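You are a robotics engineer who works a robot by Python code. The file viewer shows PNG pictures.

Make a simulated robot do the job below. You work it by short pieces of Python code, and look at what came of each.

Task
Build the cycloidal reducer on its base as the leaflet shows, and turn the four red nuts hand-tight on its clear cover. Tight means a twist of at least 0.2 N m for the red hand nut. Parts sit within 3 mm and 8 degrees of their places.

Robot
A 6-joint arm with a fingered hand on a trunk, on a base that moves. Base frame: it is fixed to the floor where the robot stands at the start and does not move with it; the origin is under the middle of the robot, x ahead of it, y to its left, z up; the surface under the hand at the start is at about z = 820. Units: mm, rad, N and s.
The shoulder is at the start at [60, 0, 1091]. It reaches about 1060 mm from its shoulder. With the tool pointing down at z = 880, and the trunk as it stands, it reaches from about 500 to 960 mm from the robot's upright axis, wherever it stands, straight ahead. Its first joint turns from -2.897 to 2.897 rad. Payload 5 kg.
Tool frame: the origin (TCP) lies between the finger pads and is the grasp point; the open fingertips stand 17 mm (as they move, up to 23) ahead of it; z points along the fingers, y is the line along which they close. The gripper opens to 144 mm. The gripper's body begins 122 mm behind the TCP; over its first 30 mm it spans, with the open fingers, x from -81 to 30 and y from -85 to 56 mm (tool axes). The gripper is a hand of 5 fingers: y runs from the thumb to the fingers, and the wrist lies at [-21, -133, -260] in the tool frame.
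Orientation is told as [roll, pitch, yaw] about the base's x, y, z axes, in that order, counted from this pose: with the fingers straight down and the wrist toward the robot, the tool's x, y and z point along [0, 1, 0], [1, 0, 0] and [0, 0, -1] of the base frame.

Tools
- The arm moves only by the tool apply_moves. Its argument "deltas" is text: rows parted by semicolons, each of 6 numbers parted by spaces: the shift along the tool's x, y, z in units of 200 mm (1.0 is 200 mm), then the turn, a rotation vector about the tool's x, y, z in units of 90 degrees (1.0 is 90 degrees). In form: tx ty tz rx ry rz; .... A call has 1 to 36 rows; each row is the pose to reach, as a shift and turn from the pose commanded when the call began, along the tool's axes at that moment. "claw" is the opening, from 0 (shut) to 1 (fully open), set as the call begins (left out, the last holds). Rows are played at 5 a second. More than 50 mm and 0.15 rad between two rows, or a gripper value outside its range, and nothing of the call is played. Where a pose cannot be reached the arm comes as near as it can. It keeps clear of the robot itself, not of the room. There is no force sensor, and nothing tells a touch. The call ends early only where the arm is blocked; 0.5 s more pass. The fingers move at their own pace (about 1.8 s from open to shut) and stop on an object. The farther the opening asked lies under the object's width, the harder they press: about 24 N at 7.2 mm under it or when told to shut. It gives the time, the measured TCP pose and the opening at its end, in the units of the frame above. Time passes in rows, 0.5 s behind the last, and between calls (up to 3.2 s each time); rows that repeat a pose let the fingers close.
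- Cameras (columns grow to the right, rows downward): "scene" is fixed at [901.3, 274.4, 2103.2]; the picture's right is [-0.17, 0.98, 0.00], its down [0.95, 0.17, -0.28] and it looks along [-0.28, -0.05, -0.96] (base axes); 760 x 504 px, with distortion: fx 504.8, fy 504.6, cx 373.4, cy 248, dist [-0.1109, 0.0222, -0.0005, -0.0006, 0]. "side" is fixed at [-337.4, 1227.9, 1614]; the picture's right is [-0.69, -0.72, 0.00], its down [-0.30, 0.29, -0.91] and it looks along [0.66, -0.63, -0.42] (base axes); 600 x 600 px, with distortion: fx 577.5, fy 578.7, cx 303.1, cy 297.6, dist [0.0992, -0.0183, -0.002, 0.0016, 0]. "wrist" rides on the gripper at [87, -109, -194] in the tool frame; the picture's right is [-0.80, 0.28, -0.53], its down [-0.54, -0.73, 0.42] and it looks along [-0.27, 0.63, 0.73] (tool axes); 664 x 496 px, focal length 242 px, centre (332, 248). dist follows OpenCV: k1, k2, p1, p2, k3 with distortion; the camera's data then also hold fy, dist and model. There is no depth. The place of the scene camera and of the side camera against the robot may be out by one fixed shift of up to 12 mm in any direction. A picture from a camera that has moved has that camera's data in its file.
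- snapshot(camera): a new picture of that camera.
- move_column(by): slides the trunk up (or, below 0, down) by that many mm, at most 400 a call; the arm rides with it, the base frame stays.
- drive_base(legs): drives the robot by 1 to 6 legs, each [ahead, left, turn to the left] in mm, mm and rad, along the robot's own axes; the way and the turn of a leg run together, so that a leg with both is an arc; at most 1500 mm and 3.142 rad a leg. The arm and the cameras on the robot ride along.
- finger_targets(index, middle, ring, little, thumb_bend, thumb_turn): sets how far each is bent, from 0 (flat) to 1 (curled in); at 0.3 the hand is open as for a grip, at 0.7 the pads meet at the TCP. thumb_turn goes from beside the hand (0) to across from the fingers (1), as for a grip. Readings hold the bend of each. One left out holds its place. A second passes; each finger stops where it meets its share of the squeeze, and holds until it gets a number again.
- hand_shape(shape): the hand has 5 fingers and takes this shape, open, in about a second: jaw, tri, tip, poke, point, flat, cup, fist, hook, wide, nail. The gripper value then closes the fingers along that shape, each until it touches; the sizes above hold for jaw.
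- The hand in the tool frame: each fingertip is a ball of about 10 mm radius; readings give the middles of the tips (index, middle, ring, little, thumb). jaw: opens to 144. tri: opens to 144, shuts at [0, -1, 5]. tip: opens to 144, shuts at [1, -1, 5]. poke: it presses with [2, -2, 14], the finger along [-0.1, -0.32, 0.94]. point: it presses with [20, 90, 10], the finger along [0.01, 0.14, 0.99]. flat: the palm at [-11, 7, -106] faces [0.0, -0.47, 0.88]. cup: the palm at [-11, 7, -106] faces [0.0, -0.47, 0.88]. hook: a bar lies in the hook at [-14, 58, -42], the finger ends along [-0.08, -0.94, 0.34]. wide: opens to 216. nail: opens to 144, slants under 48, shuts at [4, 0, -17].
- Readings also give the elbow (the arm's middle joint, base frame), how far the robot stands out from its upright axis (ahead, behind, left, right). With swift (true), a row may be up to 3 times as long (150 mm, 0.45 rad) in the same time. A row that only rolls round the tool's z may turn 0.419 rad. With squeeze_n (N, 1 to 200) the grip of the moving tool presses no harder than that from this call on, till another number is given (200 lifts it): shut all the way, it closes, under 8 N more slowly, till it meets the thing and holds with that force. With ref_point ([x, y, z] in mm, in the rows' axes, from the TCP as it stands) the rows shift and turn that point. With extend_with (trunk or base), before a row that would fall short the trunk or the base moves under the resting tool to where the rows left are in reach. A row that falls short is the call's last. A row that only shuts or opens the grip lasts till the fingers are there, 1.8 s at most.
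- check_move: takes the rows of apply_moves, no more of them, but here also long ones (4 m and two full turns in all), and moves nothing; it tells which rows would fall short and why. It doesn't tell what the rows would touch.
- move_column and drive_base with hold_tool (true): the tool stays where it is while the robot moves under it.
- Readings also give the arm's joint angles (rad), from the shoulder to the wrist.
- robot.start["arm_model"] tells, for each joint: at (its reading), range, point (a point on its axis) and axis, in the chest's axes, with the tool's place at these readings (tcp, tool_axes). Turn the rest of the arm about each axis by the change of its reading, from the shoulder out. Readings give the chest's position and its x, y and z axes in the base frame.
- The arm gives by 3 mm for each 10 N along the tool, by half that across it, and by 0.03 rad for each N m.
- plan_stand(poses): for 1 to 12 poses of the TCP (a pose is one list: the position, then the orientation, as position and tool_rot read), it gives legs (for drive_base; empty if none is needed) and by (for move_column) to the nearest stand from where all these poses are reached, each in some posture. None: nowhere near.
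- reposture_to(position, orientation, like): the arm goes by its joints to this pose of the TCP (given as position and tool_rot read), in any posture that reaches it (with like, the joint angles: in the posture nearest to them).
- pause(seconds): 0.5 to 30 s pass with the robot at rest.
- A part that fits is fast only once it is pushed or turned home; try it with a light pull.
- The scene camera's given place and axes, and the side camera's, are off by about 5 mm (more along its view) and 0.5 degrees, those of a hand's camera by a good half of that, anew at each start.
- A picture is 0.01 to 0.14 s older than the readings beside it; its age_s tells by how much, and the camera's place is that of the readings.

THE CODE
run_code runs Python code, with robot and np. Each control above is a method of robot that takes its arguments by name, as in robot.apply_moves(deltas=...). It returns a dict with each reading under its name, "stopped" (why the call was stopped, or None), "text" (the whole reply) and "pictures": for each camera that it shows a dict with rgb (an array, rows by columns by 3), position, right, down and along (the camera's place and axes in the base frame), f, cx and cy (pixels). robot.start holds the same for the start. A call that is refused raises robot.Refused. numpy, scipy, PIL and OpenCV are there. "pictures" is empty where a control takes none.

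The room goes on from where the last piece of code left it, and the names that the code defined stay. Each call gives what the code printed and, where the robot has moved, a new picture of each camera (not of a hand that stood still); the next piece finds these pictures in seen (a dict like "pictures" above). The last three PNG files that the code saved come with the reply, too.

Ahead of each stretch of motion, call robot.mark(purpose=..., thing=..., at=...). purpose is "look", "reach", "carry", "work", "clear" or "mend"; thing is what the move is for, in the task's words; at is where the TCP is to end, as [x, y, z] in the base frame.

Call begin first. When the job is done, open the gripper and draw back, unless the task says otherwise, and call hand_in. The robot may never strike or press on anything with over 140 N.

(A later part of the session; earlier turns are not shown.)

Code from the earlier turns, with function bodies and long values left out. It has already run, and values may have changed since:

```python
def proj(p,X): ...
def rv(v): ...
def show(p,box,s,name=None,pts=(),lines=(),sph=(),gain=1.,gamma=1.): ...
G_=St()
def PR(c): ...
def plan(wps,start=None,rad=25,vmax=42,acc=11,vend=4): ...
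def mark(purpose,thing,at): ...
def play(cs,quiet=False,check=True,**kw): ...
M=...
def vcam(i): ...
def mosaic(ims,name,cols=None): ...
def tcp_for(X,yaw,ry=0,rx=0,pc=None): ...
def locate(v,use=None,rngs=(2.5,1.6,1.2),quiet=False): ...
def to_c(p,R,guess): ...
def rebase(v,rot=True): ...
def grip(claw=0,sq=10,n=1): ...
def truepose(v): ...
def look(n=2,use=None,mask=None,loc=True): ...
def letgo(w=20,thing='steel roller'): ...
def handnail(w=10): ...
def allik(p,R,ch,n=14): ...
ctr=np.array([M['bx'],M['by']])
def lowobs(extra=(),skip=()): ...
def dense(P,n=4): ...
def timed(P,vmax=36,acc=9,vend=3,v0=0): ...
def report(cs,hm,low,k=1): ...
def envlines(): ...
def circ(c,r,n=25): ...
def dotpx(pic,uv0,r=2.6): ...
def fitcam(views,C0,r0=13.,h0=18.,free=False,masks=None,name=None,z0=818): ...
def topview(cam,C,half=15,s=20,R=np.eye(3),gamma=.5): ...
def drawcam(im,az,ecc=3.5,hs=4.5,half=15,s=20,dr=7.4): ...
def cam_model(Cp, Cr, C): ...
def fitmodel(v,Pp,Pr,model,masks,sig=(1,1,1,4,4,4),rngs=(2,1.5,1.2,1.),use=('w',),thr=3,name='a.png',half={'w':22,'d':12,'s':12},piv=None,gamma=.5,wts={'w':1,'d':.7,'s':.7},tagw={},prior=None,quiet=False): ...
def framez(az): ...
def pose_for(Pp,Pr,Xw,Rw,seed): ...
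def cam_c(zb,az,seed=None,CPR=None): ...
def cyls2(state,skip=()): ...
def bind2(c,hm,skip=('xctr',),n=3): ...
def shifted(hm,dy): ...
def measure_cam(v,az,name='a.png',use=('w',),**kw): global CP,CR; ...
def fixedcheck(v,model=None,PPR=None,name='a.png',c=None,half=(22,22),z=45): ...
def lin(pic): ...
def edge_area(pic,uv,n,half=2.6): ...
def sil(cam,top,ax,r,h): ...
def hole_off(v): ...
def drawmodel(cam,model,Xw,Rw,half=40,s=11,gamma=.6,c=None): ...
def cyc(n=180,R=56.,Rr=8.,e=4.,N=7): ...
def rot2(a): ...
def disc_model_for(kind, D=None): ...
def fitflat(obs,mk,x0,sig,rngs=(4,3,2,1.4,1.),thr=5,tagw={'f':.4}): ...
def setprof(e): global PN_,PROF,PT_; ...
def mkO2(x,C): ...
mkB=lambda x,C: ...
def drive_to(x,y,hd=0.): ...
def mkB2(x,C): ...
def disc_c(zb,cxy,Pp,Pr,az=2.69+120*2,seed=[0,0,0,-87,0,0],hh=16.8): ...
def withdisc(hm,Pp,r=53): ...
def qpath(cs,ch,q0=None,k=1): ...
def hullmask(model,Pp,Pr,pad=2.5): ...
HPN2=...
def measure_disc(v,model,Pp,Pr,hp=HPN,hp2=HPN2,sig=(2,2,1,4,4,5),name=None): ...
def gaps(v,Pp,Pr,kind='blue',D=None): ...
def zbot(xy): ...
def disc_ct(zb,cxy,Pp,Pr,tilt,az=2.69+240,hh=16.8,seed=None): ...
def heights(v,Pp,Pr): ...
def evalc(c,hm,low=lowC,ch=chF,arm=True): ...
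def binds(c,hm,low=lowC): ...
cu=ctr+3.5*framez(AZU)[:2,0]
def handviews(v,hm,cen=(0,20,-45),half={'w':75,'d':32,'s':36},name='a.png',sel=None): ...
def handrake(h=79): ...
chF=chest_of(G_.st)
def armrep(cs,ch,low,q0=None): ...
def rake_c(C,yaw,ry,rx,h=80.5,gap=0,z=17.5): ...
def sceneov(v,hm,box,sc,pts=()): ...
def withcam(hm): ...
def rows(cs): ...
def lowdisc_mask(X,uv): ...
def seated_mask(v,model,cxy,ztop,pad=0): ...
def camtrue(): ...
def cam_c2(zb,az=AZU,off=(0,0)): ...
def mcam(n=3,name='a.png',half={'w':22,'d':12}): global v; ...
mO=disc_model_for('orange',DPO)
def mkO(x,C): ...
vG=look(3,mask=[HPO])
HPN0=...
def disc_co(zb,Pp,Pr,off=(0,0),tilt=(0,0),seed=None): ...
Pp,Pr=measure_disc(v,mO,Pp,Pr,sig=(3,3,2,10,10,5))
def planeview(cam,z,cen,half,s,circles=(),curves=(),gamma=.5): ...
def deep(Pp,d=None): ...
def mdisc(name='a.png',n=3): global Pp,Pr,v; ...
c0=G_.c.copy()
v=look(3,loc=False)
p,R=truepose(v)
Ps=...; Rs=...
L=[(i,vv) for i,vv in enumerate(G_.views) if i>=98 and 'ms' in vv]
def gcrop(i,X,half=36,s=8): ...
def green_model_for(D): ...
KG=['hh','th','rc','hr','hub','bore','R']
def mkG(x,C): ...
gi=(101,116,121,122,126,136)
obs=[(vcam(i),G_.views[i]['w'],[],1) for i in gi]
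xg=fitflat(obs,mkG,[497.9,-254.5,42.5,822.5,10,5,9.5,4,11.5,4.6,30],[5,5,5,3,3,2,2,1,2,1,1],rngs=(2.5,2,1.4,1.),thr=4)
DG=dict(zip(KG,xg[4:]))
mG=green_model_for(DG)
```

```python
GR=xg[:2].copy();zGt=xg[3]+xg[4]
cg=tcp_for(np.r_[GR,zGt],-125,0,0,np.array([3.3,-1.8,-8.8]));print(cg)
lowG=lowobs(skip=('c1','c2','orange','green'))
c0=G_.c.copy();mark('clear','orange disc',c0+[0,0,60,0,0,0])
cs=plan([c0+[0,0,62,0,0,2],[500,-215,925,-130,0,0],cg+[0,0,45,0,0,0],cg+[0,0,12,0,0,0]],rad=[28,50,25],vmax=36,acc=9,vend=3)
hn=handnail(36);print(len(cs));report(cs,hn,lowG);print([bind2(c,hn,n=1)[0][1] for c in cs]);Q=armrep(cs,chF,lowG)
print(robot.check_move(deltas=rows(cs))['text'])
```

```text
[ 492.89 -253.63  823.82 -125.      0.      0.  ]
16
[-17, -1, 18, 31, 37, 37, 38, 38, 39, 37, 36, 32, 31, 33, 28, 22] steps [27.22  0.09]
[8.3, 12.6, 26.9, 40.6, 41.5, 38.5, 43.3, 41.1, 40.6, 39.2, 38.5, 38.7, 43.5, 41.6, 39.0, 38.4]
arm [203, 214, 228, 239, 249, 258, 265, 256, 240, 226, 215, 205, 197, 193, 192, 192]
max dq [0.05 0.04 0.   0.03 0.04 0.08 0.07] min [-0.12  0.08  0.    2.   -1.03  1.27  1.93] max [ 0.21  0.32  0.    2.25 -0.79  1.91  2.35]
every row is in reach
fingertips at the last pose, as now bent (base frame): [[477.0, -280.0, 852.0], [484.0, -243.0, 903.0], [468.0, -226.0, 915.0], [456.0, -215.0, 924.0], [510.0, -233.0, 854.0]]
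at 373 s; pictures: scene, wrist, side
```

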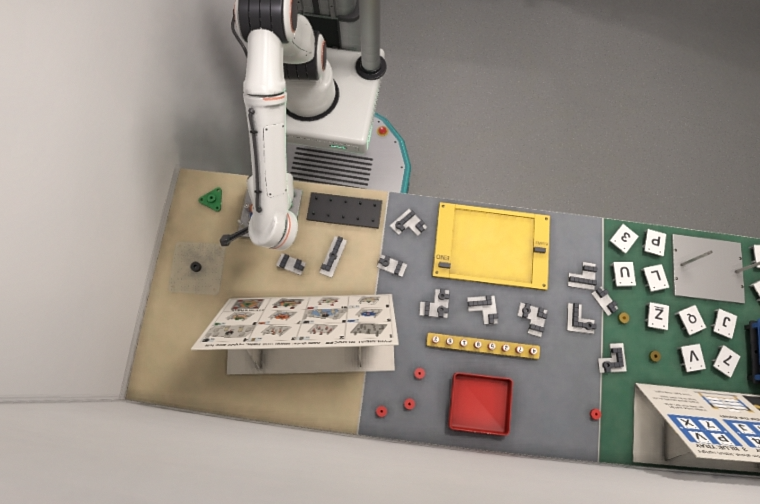

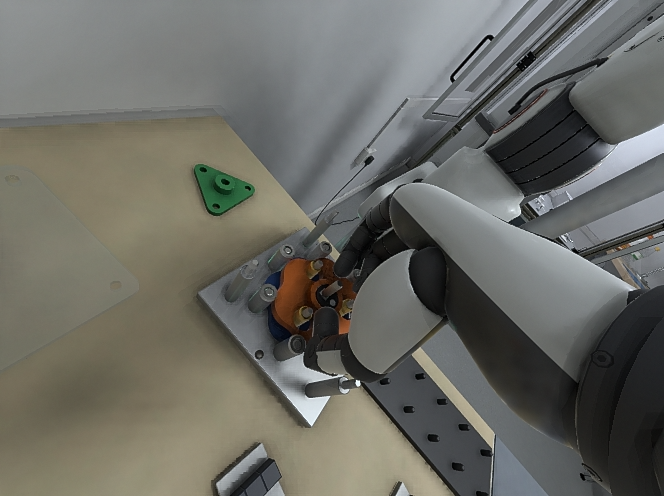

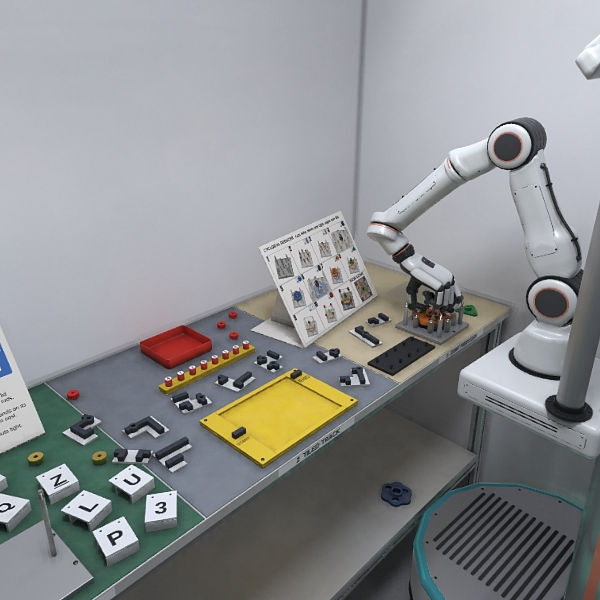

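```python
mark('reach','green carrier',cg)
r=play(cs,check=False,claw=30/144,squeeze_n=8);print(r['fingertips'][0],r['fingertips'][4])
v=look(3,loc=False);p,R=truepose(v)
HPG0=np.array([[308,340],[311,312],[320,303],[333,303],[342,313],[343,332],[347,325],[352,285],[349,280],[340,284],[329,276],[334,258],[342,240],[385,185],[400,172],[470,195],[664,280],[664,496],[296,496],[298,360]])
Gp=R.T@(np.r_[GR,zGt]-p);Gr=R.T@framez(xg[2]);print(Gp)
Gp,Gr=fitmodel(v,Gp,Gr,mG,{'w':[HPG0]},sig=(2,2,1,1,1,3),rngs=(2.5,1.5,1.),half={'w':45});print(Gp,p+R@Gp,p)
```

```text
t 376.2 v 136 cmd [ 492.89 -253.63  835.82 -125.      0.      0.  ] err [-1.49 -0.67  0.18] [ 0.04  0.46 -0.25] w 29.8 stop None q [0.215, 0.209, 0.0, 2.248, -1.035, 1.283, 2.061] chest [100.4, -47.8, 1050.7]
[3.2, 25.8, -15.8] [3.4, -26.7, -17.4]
[ 3.75 -2.24  3.57]
fit x [ 0.42 -0.59 -0.25 -0.12 -0.04  0.08] sd [0.18 0.22 0.48 0.36 0.31 0.19] n [128] cost 0.1
[ 4.17 -2.83  3.32] [ 497.31 -253.81  832.87] [ 492.29 -253.71  836.23]
at 376 s; pictures: scene, wrist, side, a.png
```

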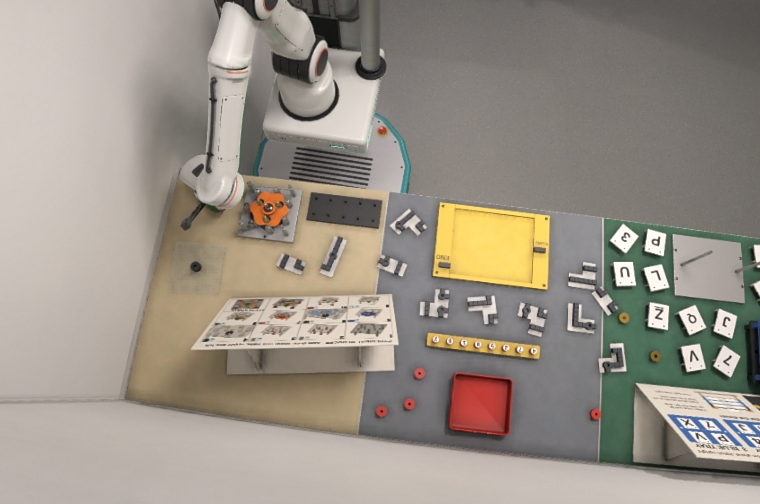

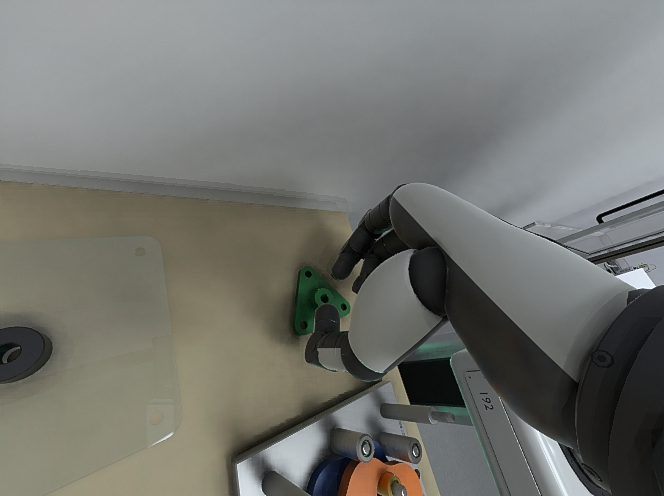

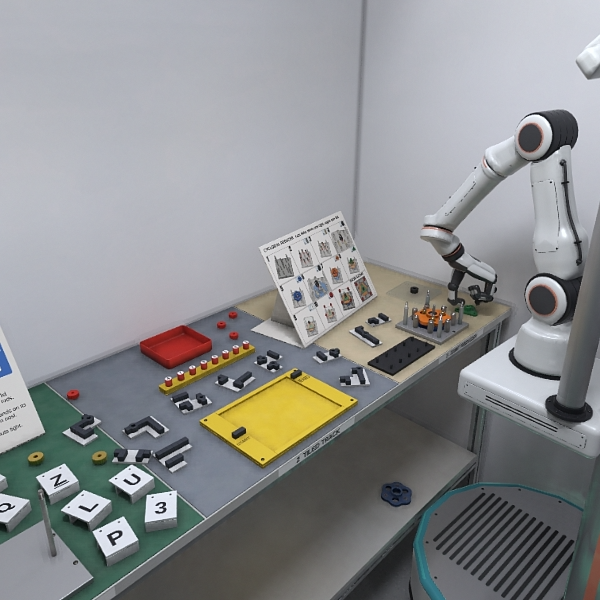

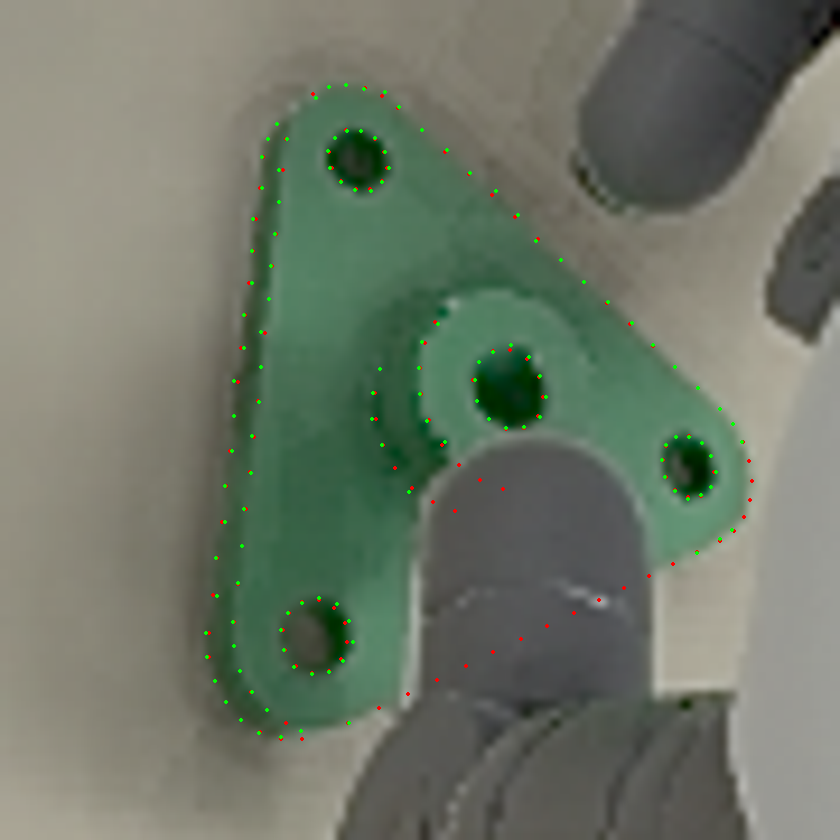

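```python
d=R@(Gp-[3.9,-2.2,-7.6]);c0=G_.c.copy();print(d)
cs=[c0+np.r_[d[:2]*min(1,2.2*t),d[2]*t,0,0,0] for t in (.2,.55,.85,1)]
r=play(cs,check=False)
r=grip(0,7,4)
def green_c(zb,Gp,Gr,off=(0,0),daz=0,seed=None): return pose_for(Gp,Gr,np.r_[ctr+off,M['bz']+zb+DG['hh']+DG['th']],framez(2.69+daz),np.array([0,0,0,-164,0,0.]) if seed is None else seed)
mark('carry','green carrier',green_c(36,np.array([4,-2,-6.]),Gr))
c0=G_.c.copy()
r=play([c0+[0,0,dz,0,0,0] for dz in (3,8,16,24,28)],check=False);print(r['fingertips'][0],r['fingertips'][4])
v=look(3,loc=False);p,R=truepose(v)
HPG=np.array([[311,342],[315,305],[322,297],[334,297],[343,306],[344,328],[347,325],[352,285],[345,285],[337,291],[327,285],[331,262],[342,240],[385,185],[400,172],[470,195],[664,280],[664,496],[296,496],[300,355]])
Gp,Gr=fitmodel(v,np.array([4,-2.2,-6.]),Gr,mG,{'w':[HPG]},sig=(3,3,3,6,6,6),rngs=(3,2.5,1.5,1.),half={'w':45});print(Gp,(R@Gr).round(3))
```

```text
[  0.5    0.35 -10.92]
t 377.5 v 137 cmd [ 493.39 -253.28  824.9  -125.      0.      0.  ] err [-1.99 -1.92  0.6 ] [-0.02  0.37 -0.08] w 29.8 stop None q [0.215, 0.232, 0.0, 2.25, -1.035, 1.257, 2.089] chest [100.3, -47.8, 1050.7]
t 380.0 v 137 cmd [ 493.39 -253.28  824.9  -125.      0.      0.  ] err [-1.99 -1.92  0.8 ] [-0.02  0.37 -0.19] w 13.5 stop None q [0.215, 0.232, 0.0, 2.25, -1.037, 1.257, 2.089] chest [100.1, -47.7, 1050.8]
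[3.7, 14.5, -16.4] [2.2, -20.8, -17.5]
t 381.4 v 137 cmd [ 493.39 -253.28  852.9  -125.      0.      0.  ] err [-1.39 -1.62  0.4 ] [-0.02  0.37 -0.19] w 12.8 stop None q [0.215, 0.173, 0.0, 2.239, -1.037, 1.323, 2.018] chest [100.3, -47.8, 1050.7]
[3.7, 14.5, -16.4] [2.2, -20.8, -17.5]
fit x [-0.11 -0.05  0.16  0.45 -1.6  -0.57] sd [0.28 0.3  0.68 0.52 0.46 0.27] n [98] cost 0.14
[ 3.89 -2.25 -5.84] [[ 0.73  0.68 -0.02]
 [ 0.68 -0.73  0.02]
 [ 0.   -0.03 -1.  ]]
at 381 s; pictures: scene, wrist, side, a.png
```

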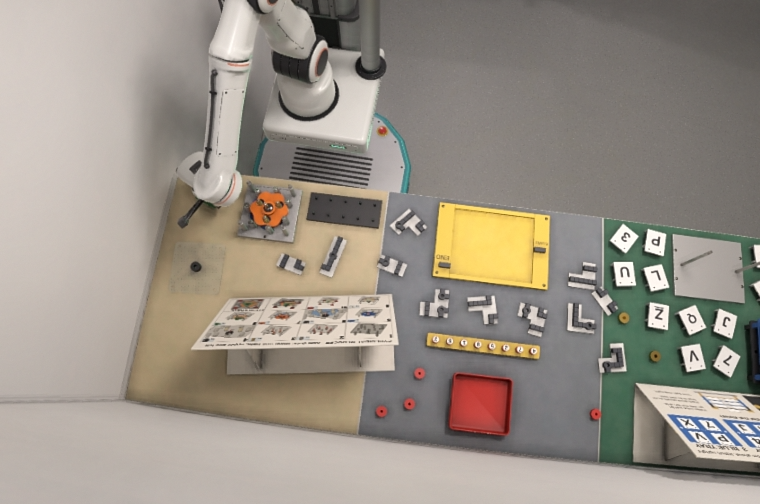

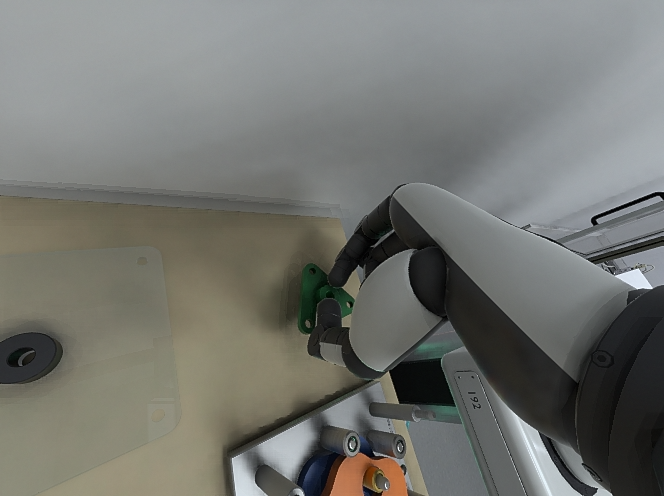

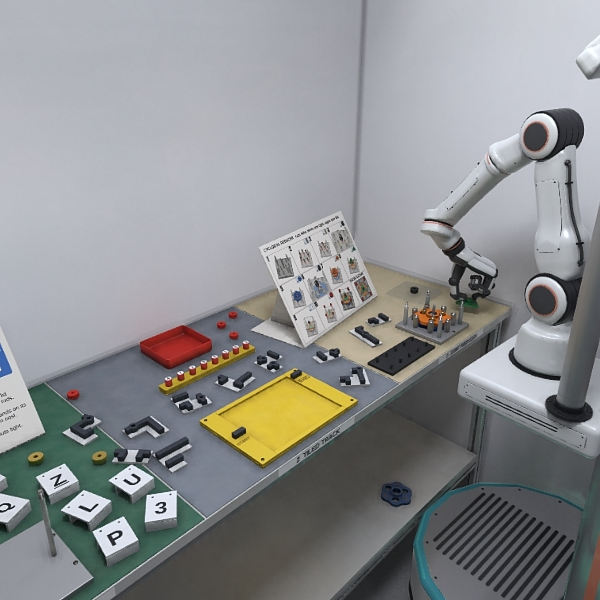

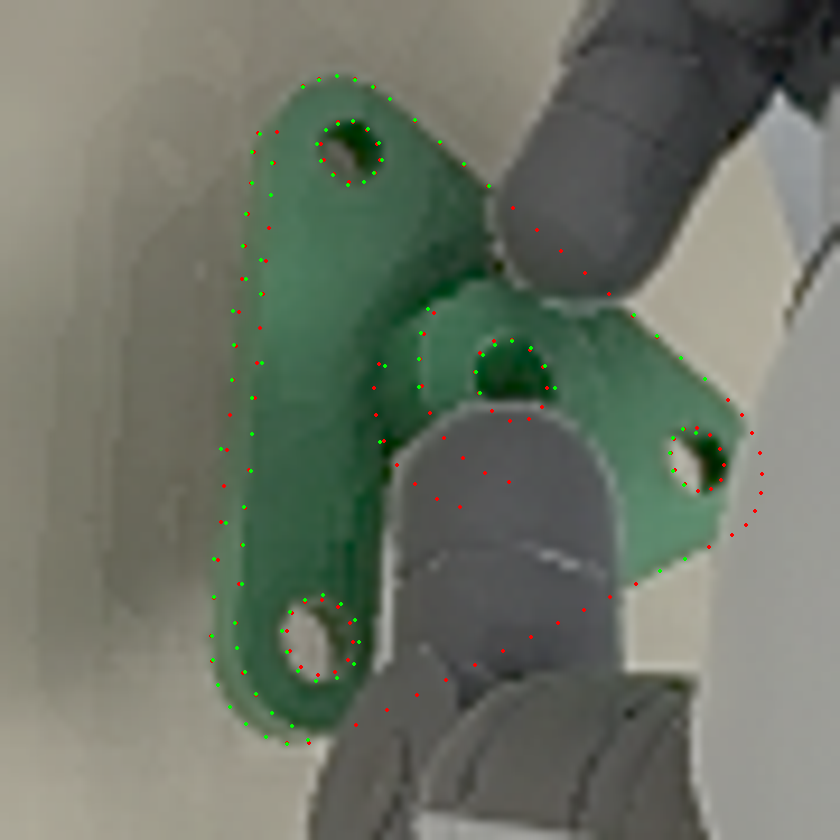

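```python
hov=green_c(67,Gp,Gr);print(hov)
hg=withdisc(handnail(14),Gp,40)
cs=plan([[495,-245,918,-128,0,0],hov+[0,-25,17,4,0,0],hov],rad=[45,22],vmax=32,acc=8,vend=3)
print([bind2(c,hg,n=1)[0][1] for c in cs]);Q=armrep(cs,chF,lowG)
r=play(cs)
HPG2=np.array([[304,358],[304,335],[312,326],[315,303],[330,295],[327,275],[342,238],[385,183],[400,170],[470,193],[664,278],[664,496],[600,496],[420,385],[375,386],[325,372]])
def mgreen(n=4,name='a.png',sig=(2,2,1,6,6,6)):
    global v,Gp,Gr
    v=look(n,loc=False)
    Gp,Gr=fitmodel(v,Gp,Gr,mG,{'w':[HPG]},sig=sig,rngs=(2.5,1.5,1.),name=name,half={'w':45,'d':18})
    v['mask']=[HPG2,hullmask(mG,Gp,Gr)];locate(v);p,R=truepose(v);Rw=R@Gr;Xb=p+R@Gp+Rw@[0,0,DG['hh']+DG['th']]
    print('Gp',Gp,'bottom-ctr',Xb[:2]-ctr,'zb',round(Xb[2]-M['bz'],1),'daz',round(np.degrees(np.arctan2(Rw[1,0],Rw[0,0]))-2.69,2),'tilt',np.degrees(Rw[:2,2]),'true-cmd',to_c(p,R,G_.c)-G_.c,G_.st['fingertips'][0],G_.st['fingertips'][4])
mgreen(6)
fixedcheck(v,mG,(Gp,Gr),name='b.png',half=(20,20),z=60)
```

```text
[ 505.03  -82.98  904.95 -165.22    1.29   -0.63]
[49.3, 55.6, 56.5, 56.8, 55.6, 49.5, 38.9, 27.5, 17.4, 14.7, 18.0, 22.5, 27.5, 24.1, 21.3]
arm [193, 194, 197, 202, 207, 214, 222, 233, 246, 258, 253, 245, 238, 232, 229]
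max dq [0.03 0.03 0.   0.03 0.04 0.07 0.07] min [-0.05  0.09  0.    1.99 -1.03  1.34  1.92] max [ 0.21  0.24  0.    2.23 -0.74  1.9   2.39]
t 384.9 v 138 cmd [ 505.03  -82.98  904.95 -165.22    1.29   -0.63] err [-0.53 -1.52 -0.85] [-0.23  0.06 -0.19] w 12.1 stop None q [-0.052, 0.244, 0.0, 1.991, -0.745, 1.883, 2.398] chest [100.4, -47.4, 1050.7]
fit x [ 0.59  0.61 -0.73  4.2  -1.57  0.57] sd [0.27 0.31 0.68 0.53 0.53 0.32] n [93] cost 0.23
locate n 304 med 0.19 dp [ 0.15 -0.23 -0.48] [-0.04  0.01  0.13]
Gp [ 4.48 -1.65 -6.57] bottom-ctr [ 1.58 -0.99] zb 66.5 daz -0.58 tilt [3.62 2.25] true-cmd [ 1.01 -0.93 -1.3  -0.04  0.29 -0.14] [4.1, 15.5, -14.8] [2.4, -19.3, -17.7]
at 385 s; pictures: scene, wrist, side, a.png, b.png
```

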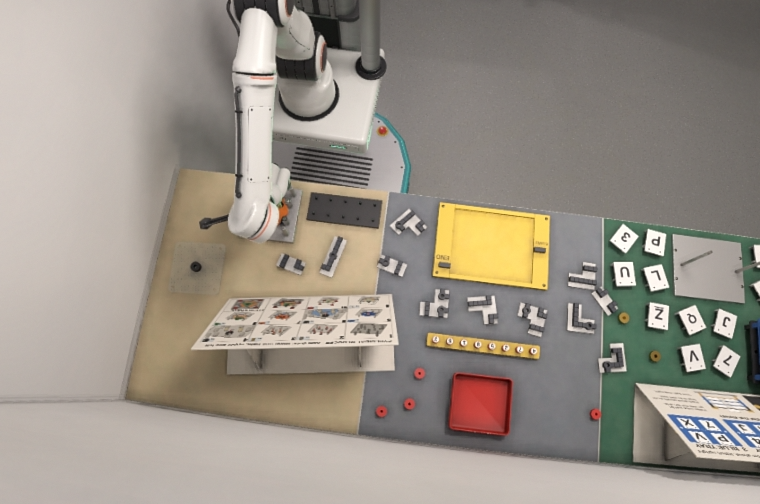

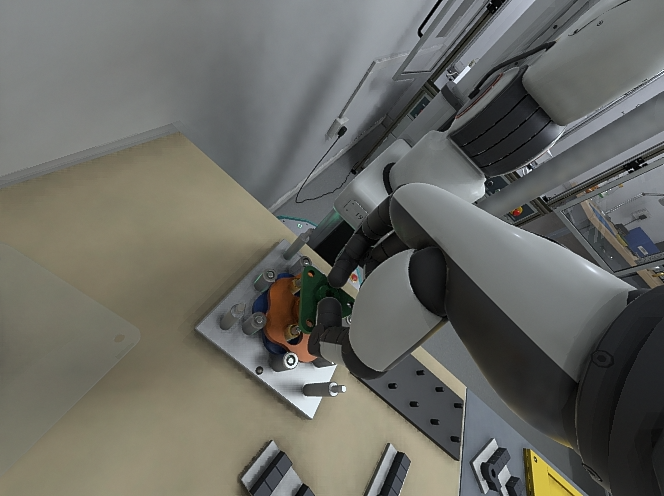

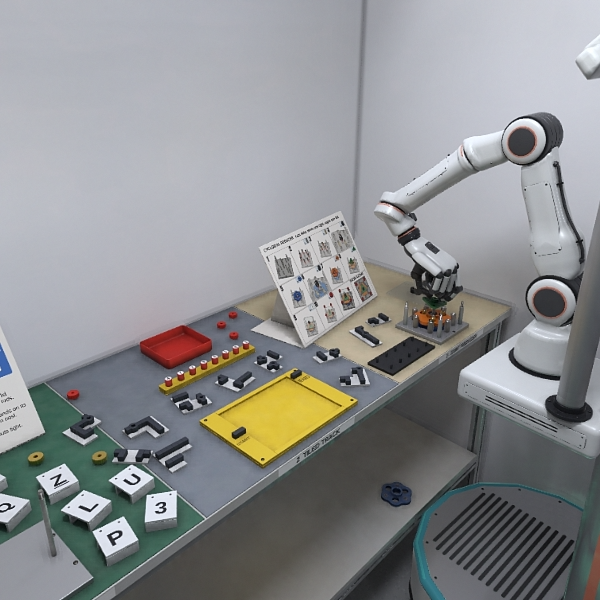

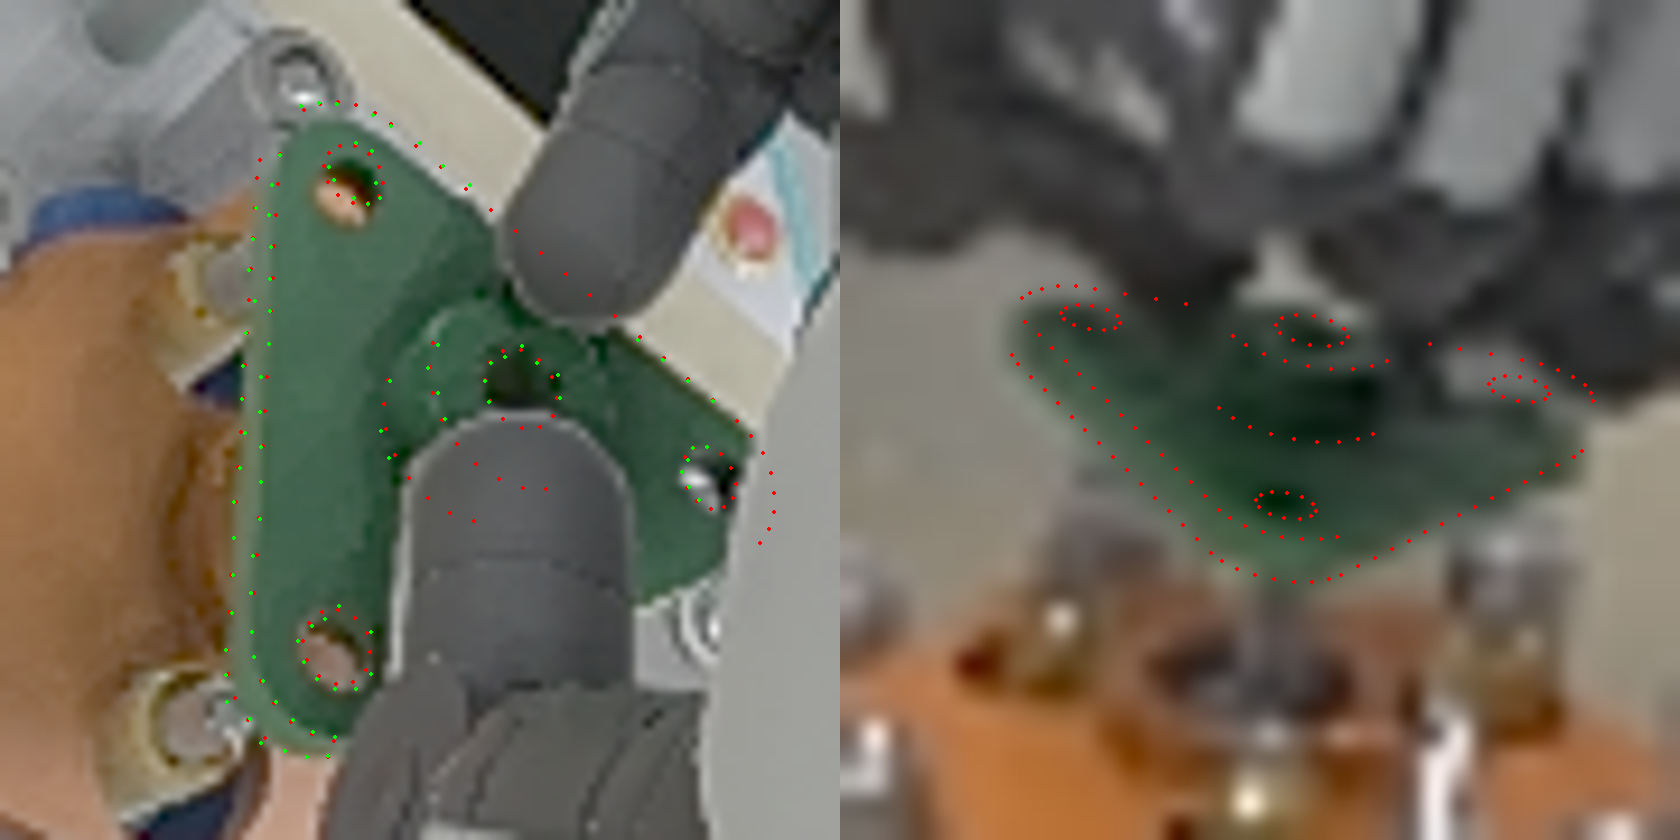

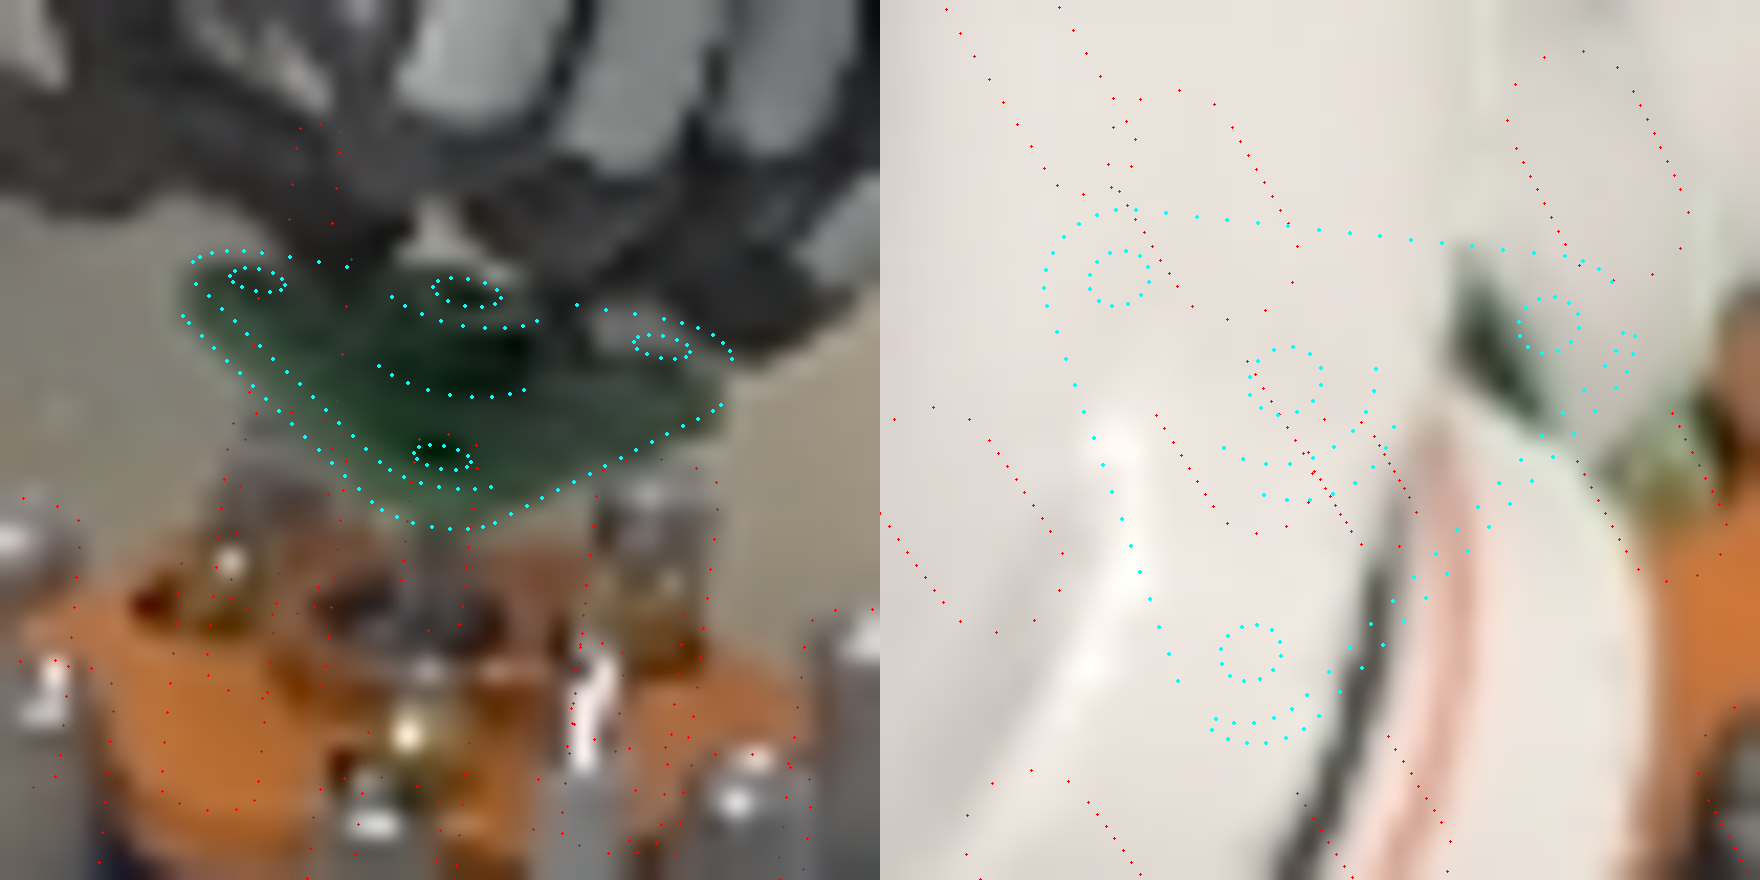

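```python
Gr0=rv(np.radians([4,0,0]))@Gr
Gp,Gr=fitmodel(v,Gp+[0,.3,1],Gr0,mG,{'w':[HPG]},sig=(3,3,3,10,10,6),rngs=(2.5,2,1.5,1.),name=None)
mgreen(4,sig=(2,2,2,6,6,6))
print(np.degrees(Gr[:2,2]))
```

```text
fit x [-0.08 -0.05 -0.14 -1.86 -3.46  0.57] sd [0.38 0.49 1.06 0.6  0.47 0.33] n [93] cost 0.19
fit x [ 0.   -0.01 -0.02  0.04  0.01  0.06] sd [0.35 0.44 0.96 0.54 0.47 0.33] n [94] cost 0.19
locate n 307 med 0.19 dp [ 0.16 -0.23 -0.44] [-0.05  0.01  0.13]
Gp [ 4.4  -1.41 -5.72] bottom-ctr [1.69 0.03] zb 65.8 daz -1.61 tilt [4.92 6.04] true-cmd [ 1.02 -0.94 -1.26 -0.04  0.29 -0.14] [4.1, 15.5, -14.8] [2.4, -19.3, -17.7]
[-6.15 -7.06]
at 385 s; pictures: a.png
```

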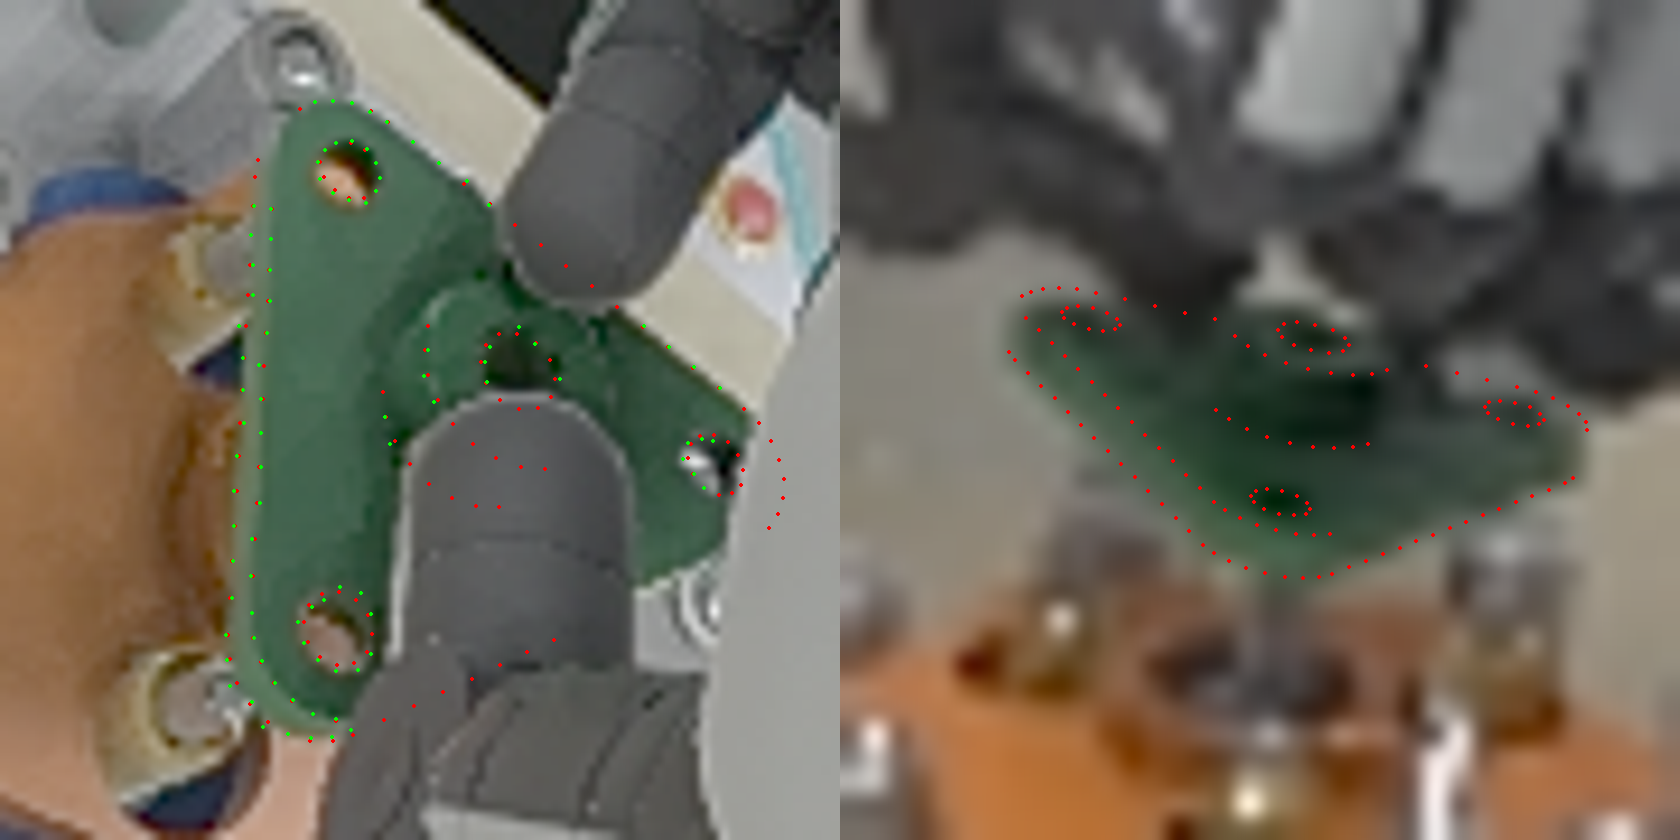

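```python
rebase(v,rot=True)
tg=green_c(64.5,Gp,Gr,seed=G_.c);print(tg)
for zb in (42,36): c=green_c(zb,Gp,Gr,seed=G_.c);print(bind2(c,handnail(22),skip=('xctr','xcam','xcam2')),[q.round(2) for q in allik(*PR(c),chF) if q[5]>0])
c0=G_.c.copy()
r=play([c0+(tg-c0)*s for s in (.15,.45,.8,1)])
mgreen(4,sig=(2,2,1,6,6,6))
```

```text
true-cmd [ 1.02 -0.94 -1.26 -0.04  0.29 -0.14]
[ 505.14  -82.99  902.4  -164.23    6.21   -7.08]
[('pin0', 13.2, 13), ('outS0', 18.8, 13), ('stud0', 20.7, 19)] [array([-0.11,  0.37,  0.  ,  1.94, -0.82,  1.93,  2.46])]
[('pin0', 7.6, 13), ('outS0', 12.8, 13), ('ringS2', 15.4, 16)] [array([-0.11,  0.38,  0.  ,  1.95, -0.81,  1.91,  2.47])]
t 386.2 v 140 cmd [ 505.14  -82.99  902.4  -164.23    6.21   -7.08] err [-1.14  0.89  0.5 ] [ 0.35  0.07 -0.26] w 12.1 stop None q [-0.11, 0.328, 0.0, 1.934, -0.853, 2.0, 2.412] chest [100.4, -47.3, 1050.7]
fit x [-0.01  0.1   0.14 -0.05 -0.39  0.02] sd [0.26 0.32 0.68 0.43 0.46 0.28] n [96] cost 0.15
locate n 299 med 0.17 dp [-0.12  0.52  0.27] [-0.03  0.    0.15]
Gp [ 4.39 -1.31 -5.59] bottom-ctr [-0.06  1.55] zb 64.9 daz -0.18 tilt [-0.25  0.66] true-cmd [ 0.11  1.44  0.52 -0.07 -0.32 -0.01] [4.1, 15.5, -14.8] [2.4, -19.3, -17.7]
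at 386 s; pictures: scene, wrist, side, a.png
```

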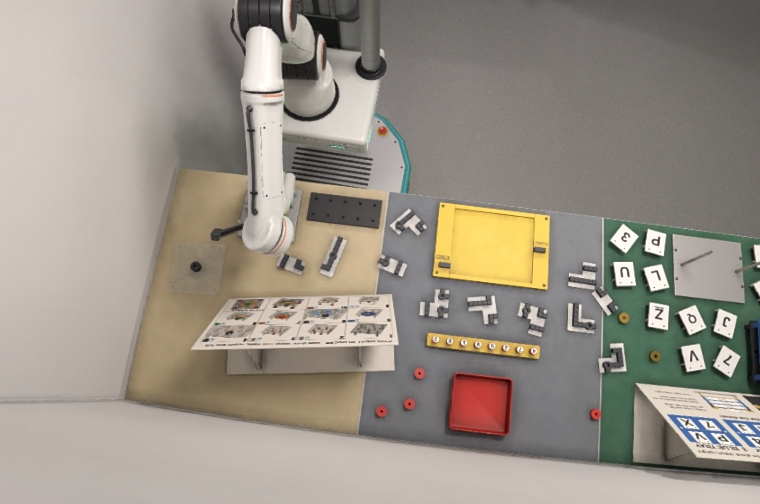

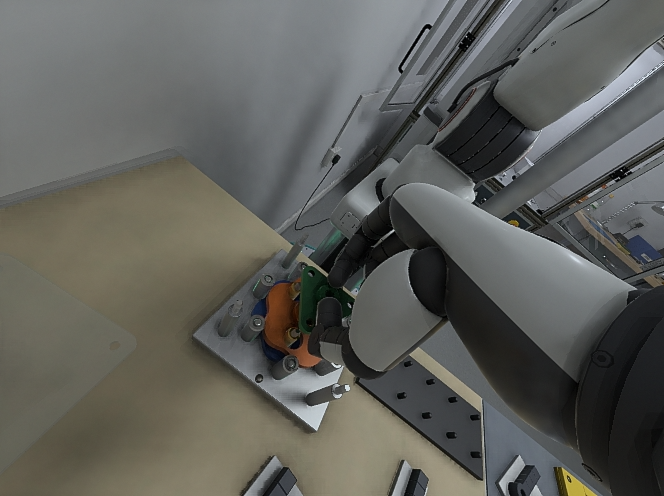

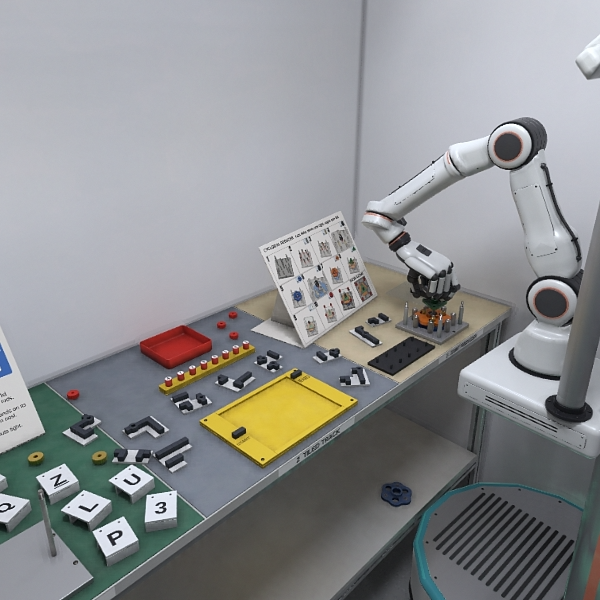

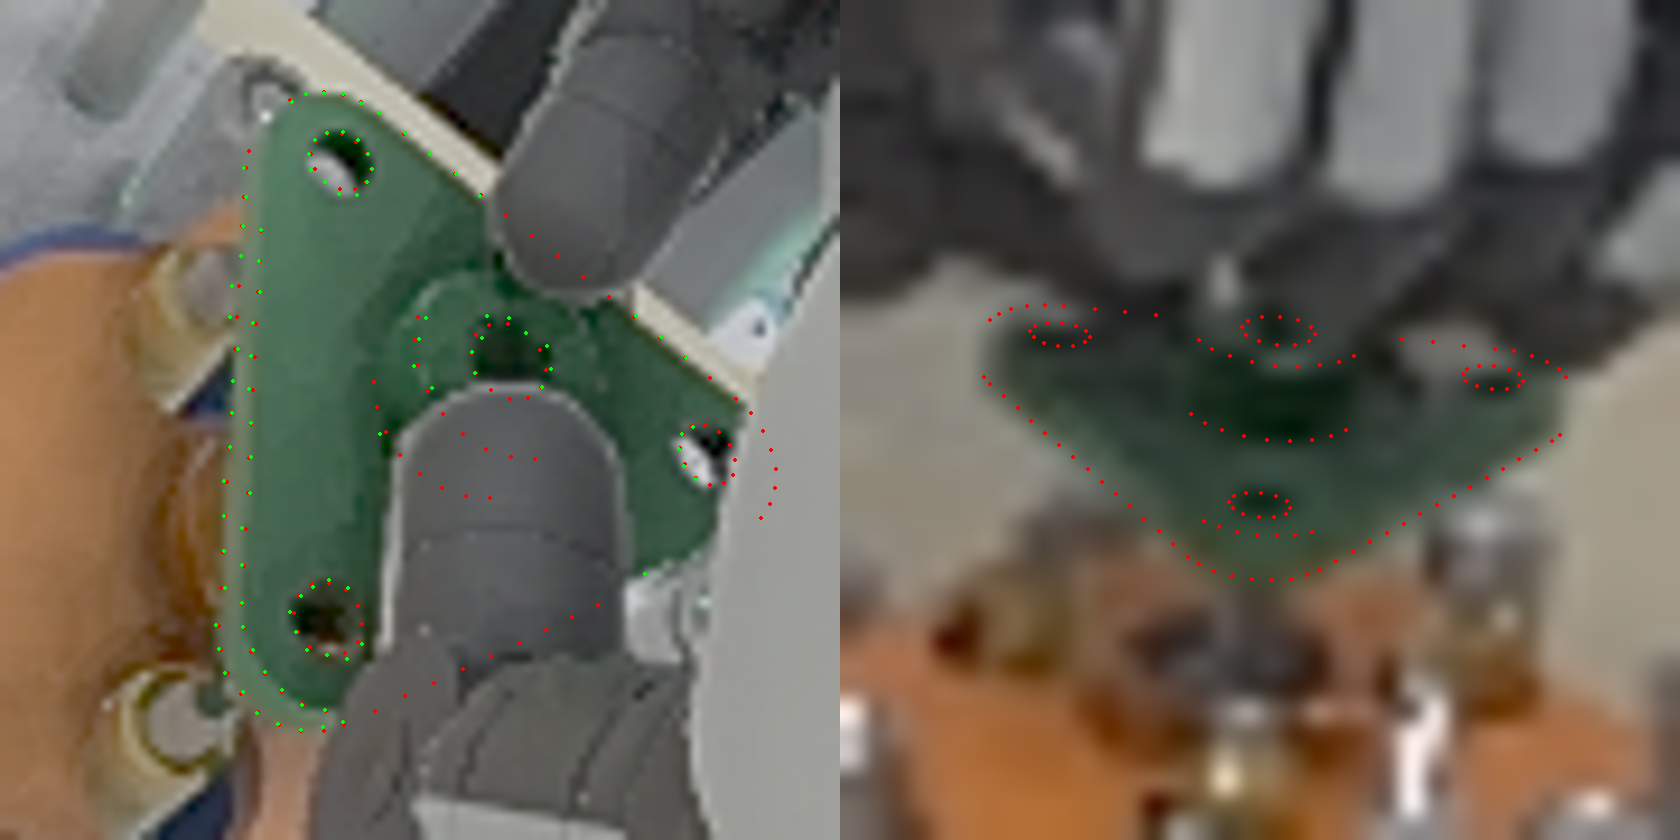

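```python
c0=G_.c.copy()
r=play([c0+[.25,-1.0,-.7,0,0,0],c0+[.25,-1.45,-1.8,0,0,0]],check=False)
mgreen(4,sig=(2,2,1,6,6,6))
```

```text
t 386.9 v 141 cmd [ 505.39  -84.44  900.6  -164.23    6.21   -7.08] err [-0.89  0.44  1.  ] [ 0.35  0.07 -0.31] w 11.4 stop None q [-0.108, 0.33, 0.0, 1.936, -0.852, 1.995, 2.414] chest [100.5, -47.3, 1050.7]
fit x [ 0.06 -1.35  0.2  -4.13 -0.47 -0.92] sd [0.26 0.31 0.7  0.52 0.54 0.31] n [93] cost 0.16
locate n 299 med 0.2 dp [ 0.16  1.15 -0.22] [-0.04  0.01  0.15]
Gp [ 4.45 -2.66 -5.39] bottom-ctr [0.29 0.36] zb 62.9 daz 0.18 tilt [-4.45  0.05] true-cmd [ 0.08  1.59  0.68 -0.11 -0.36 -0.01] [3.9, 14.8, -14.9] [3.9, -21.2, -17.6]
at 387 s; pictures: scene, wrist, side, a.png
```

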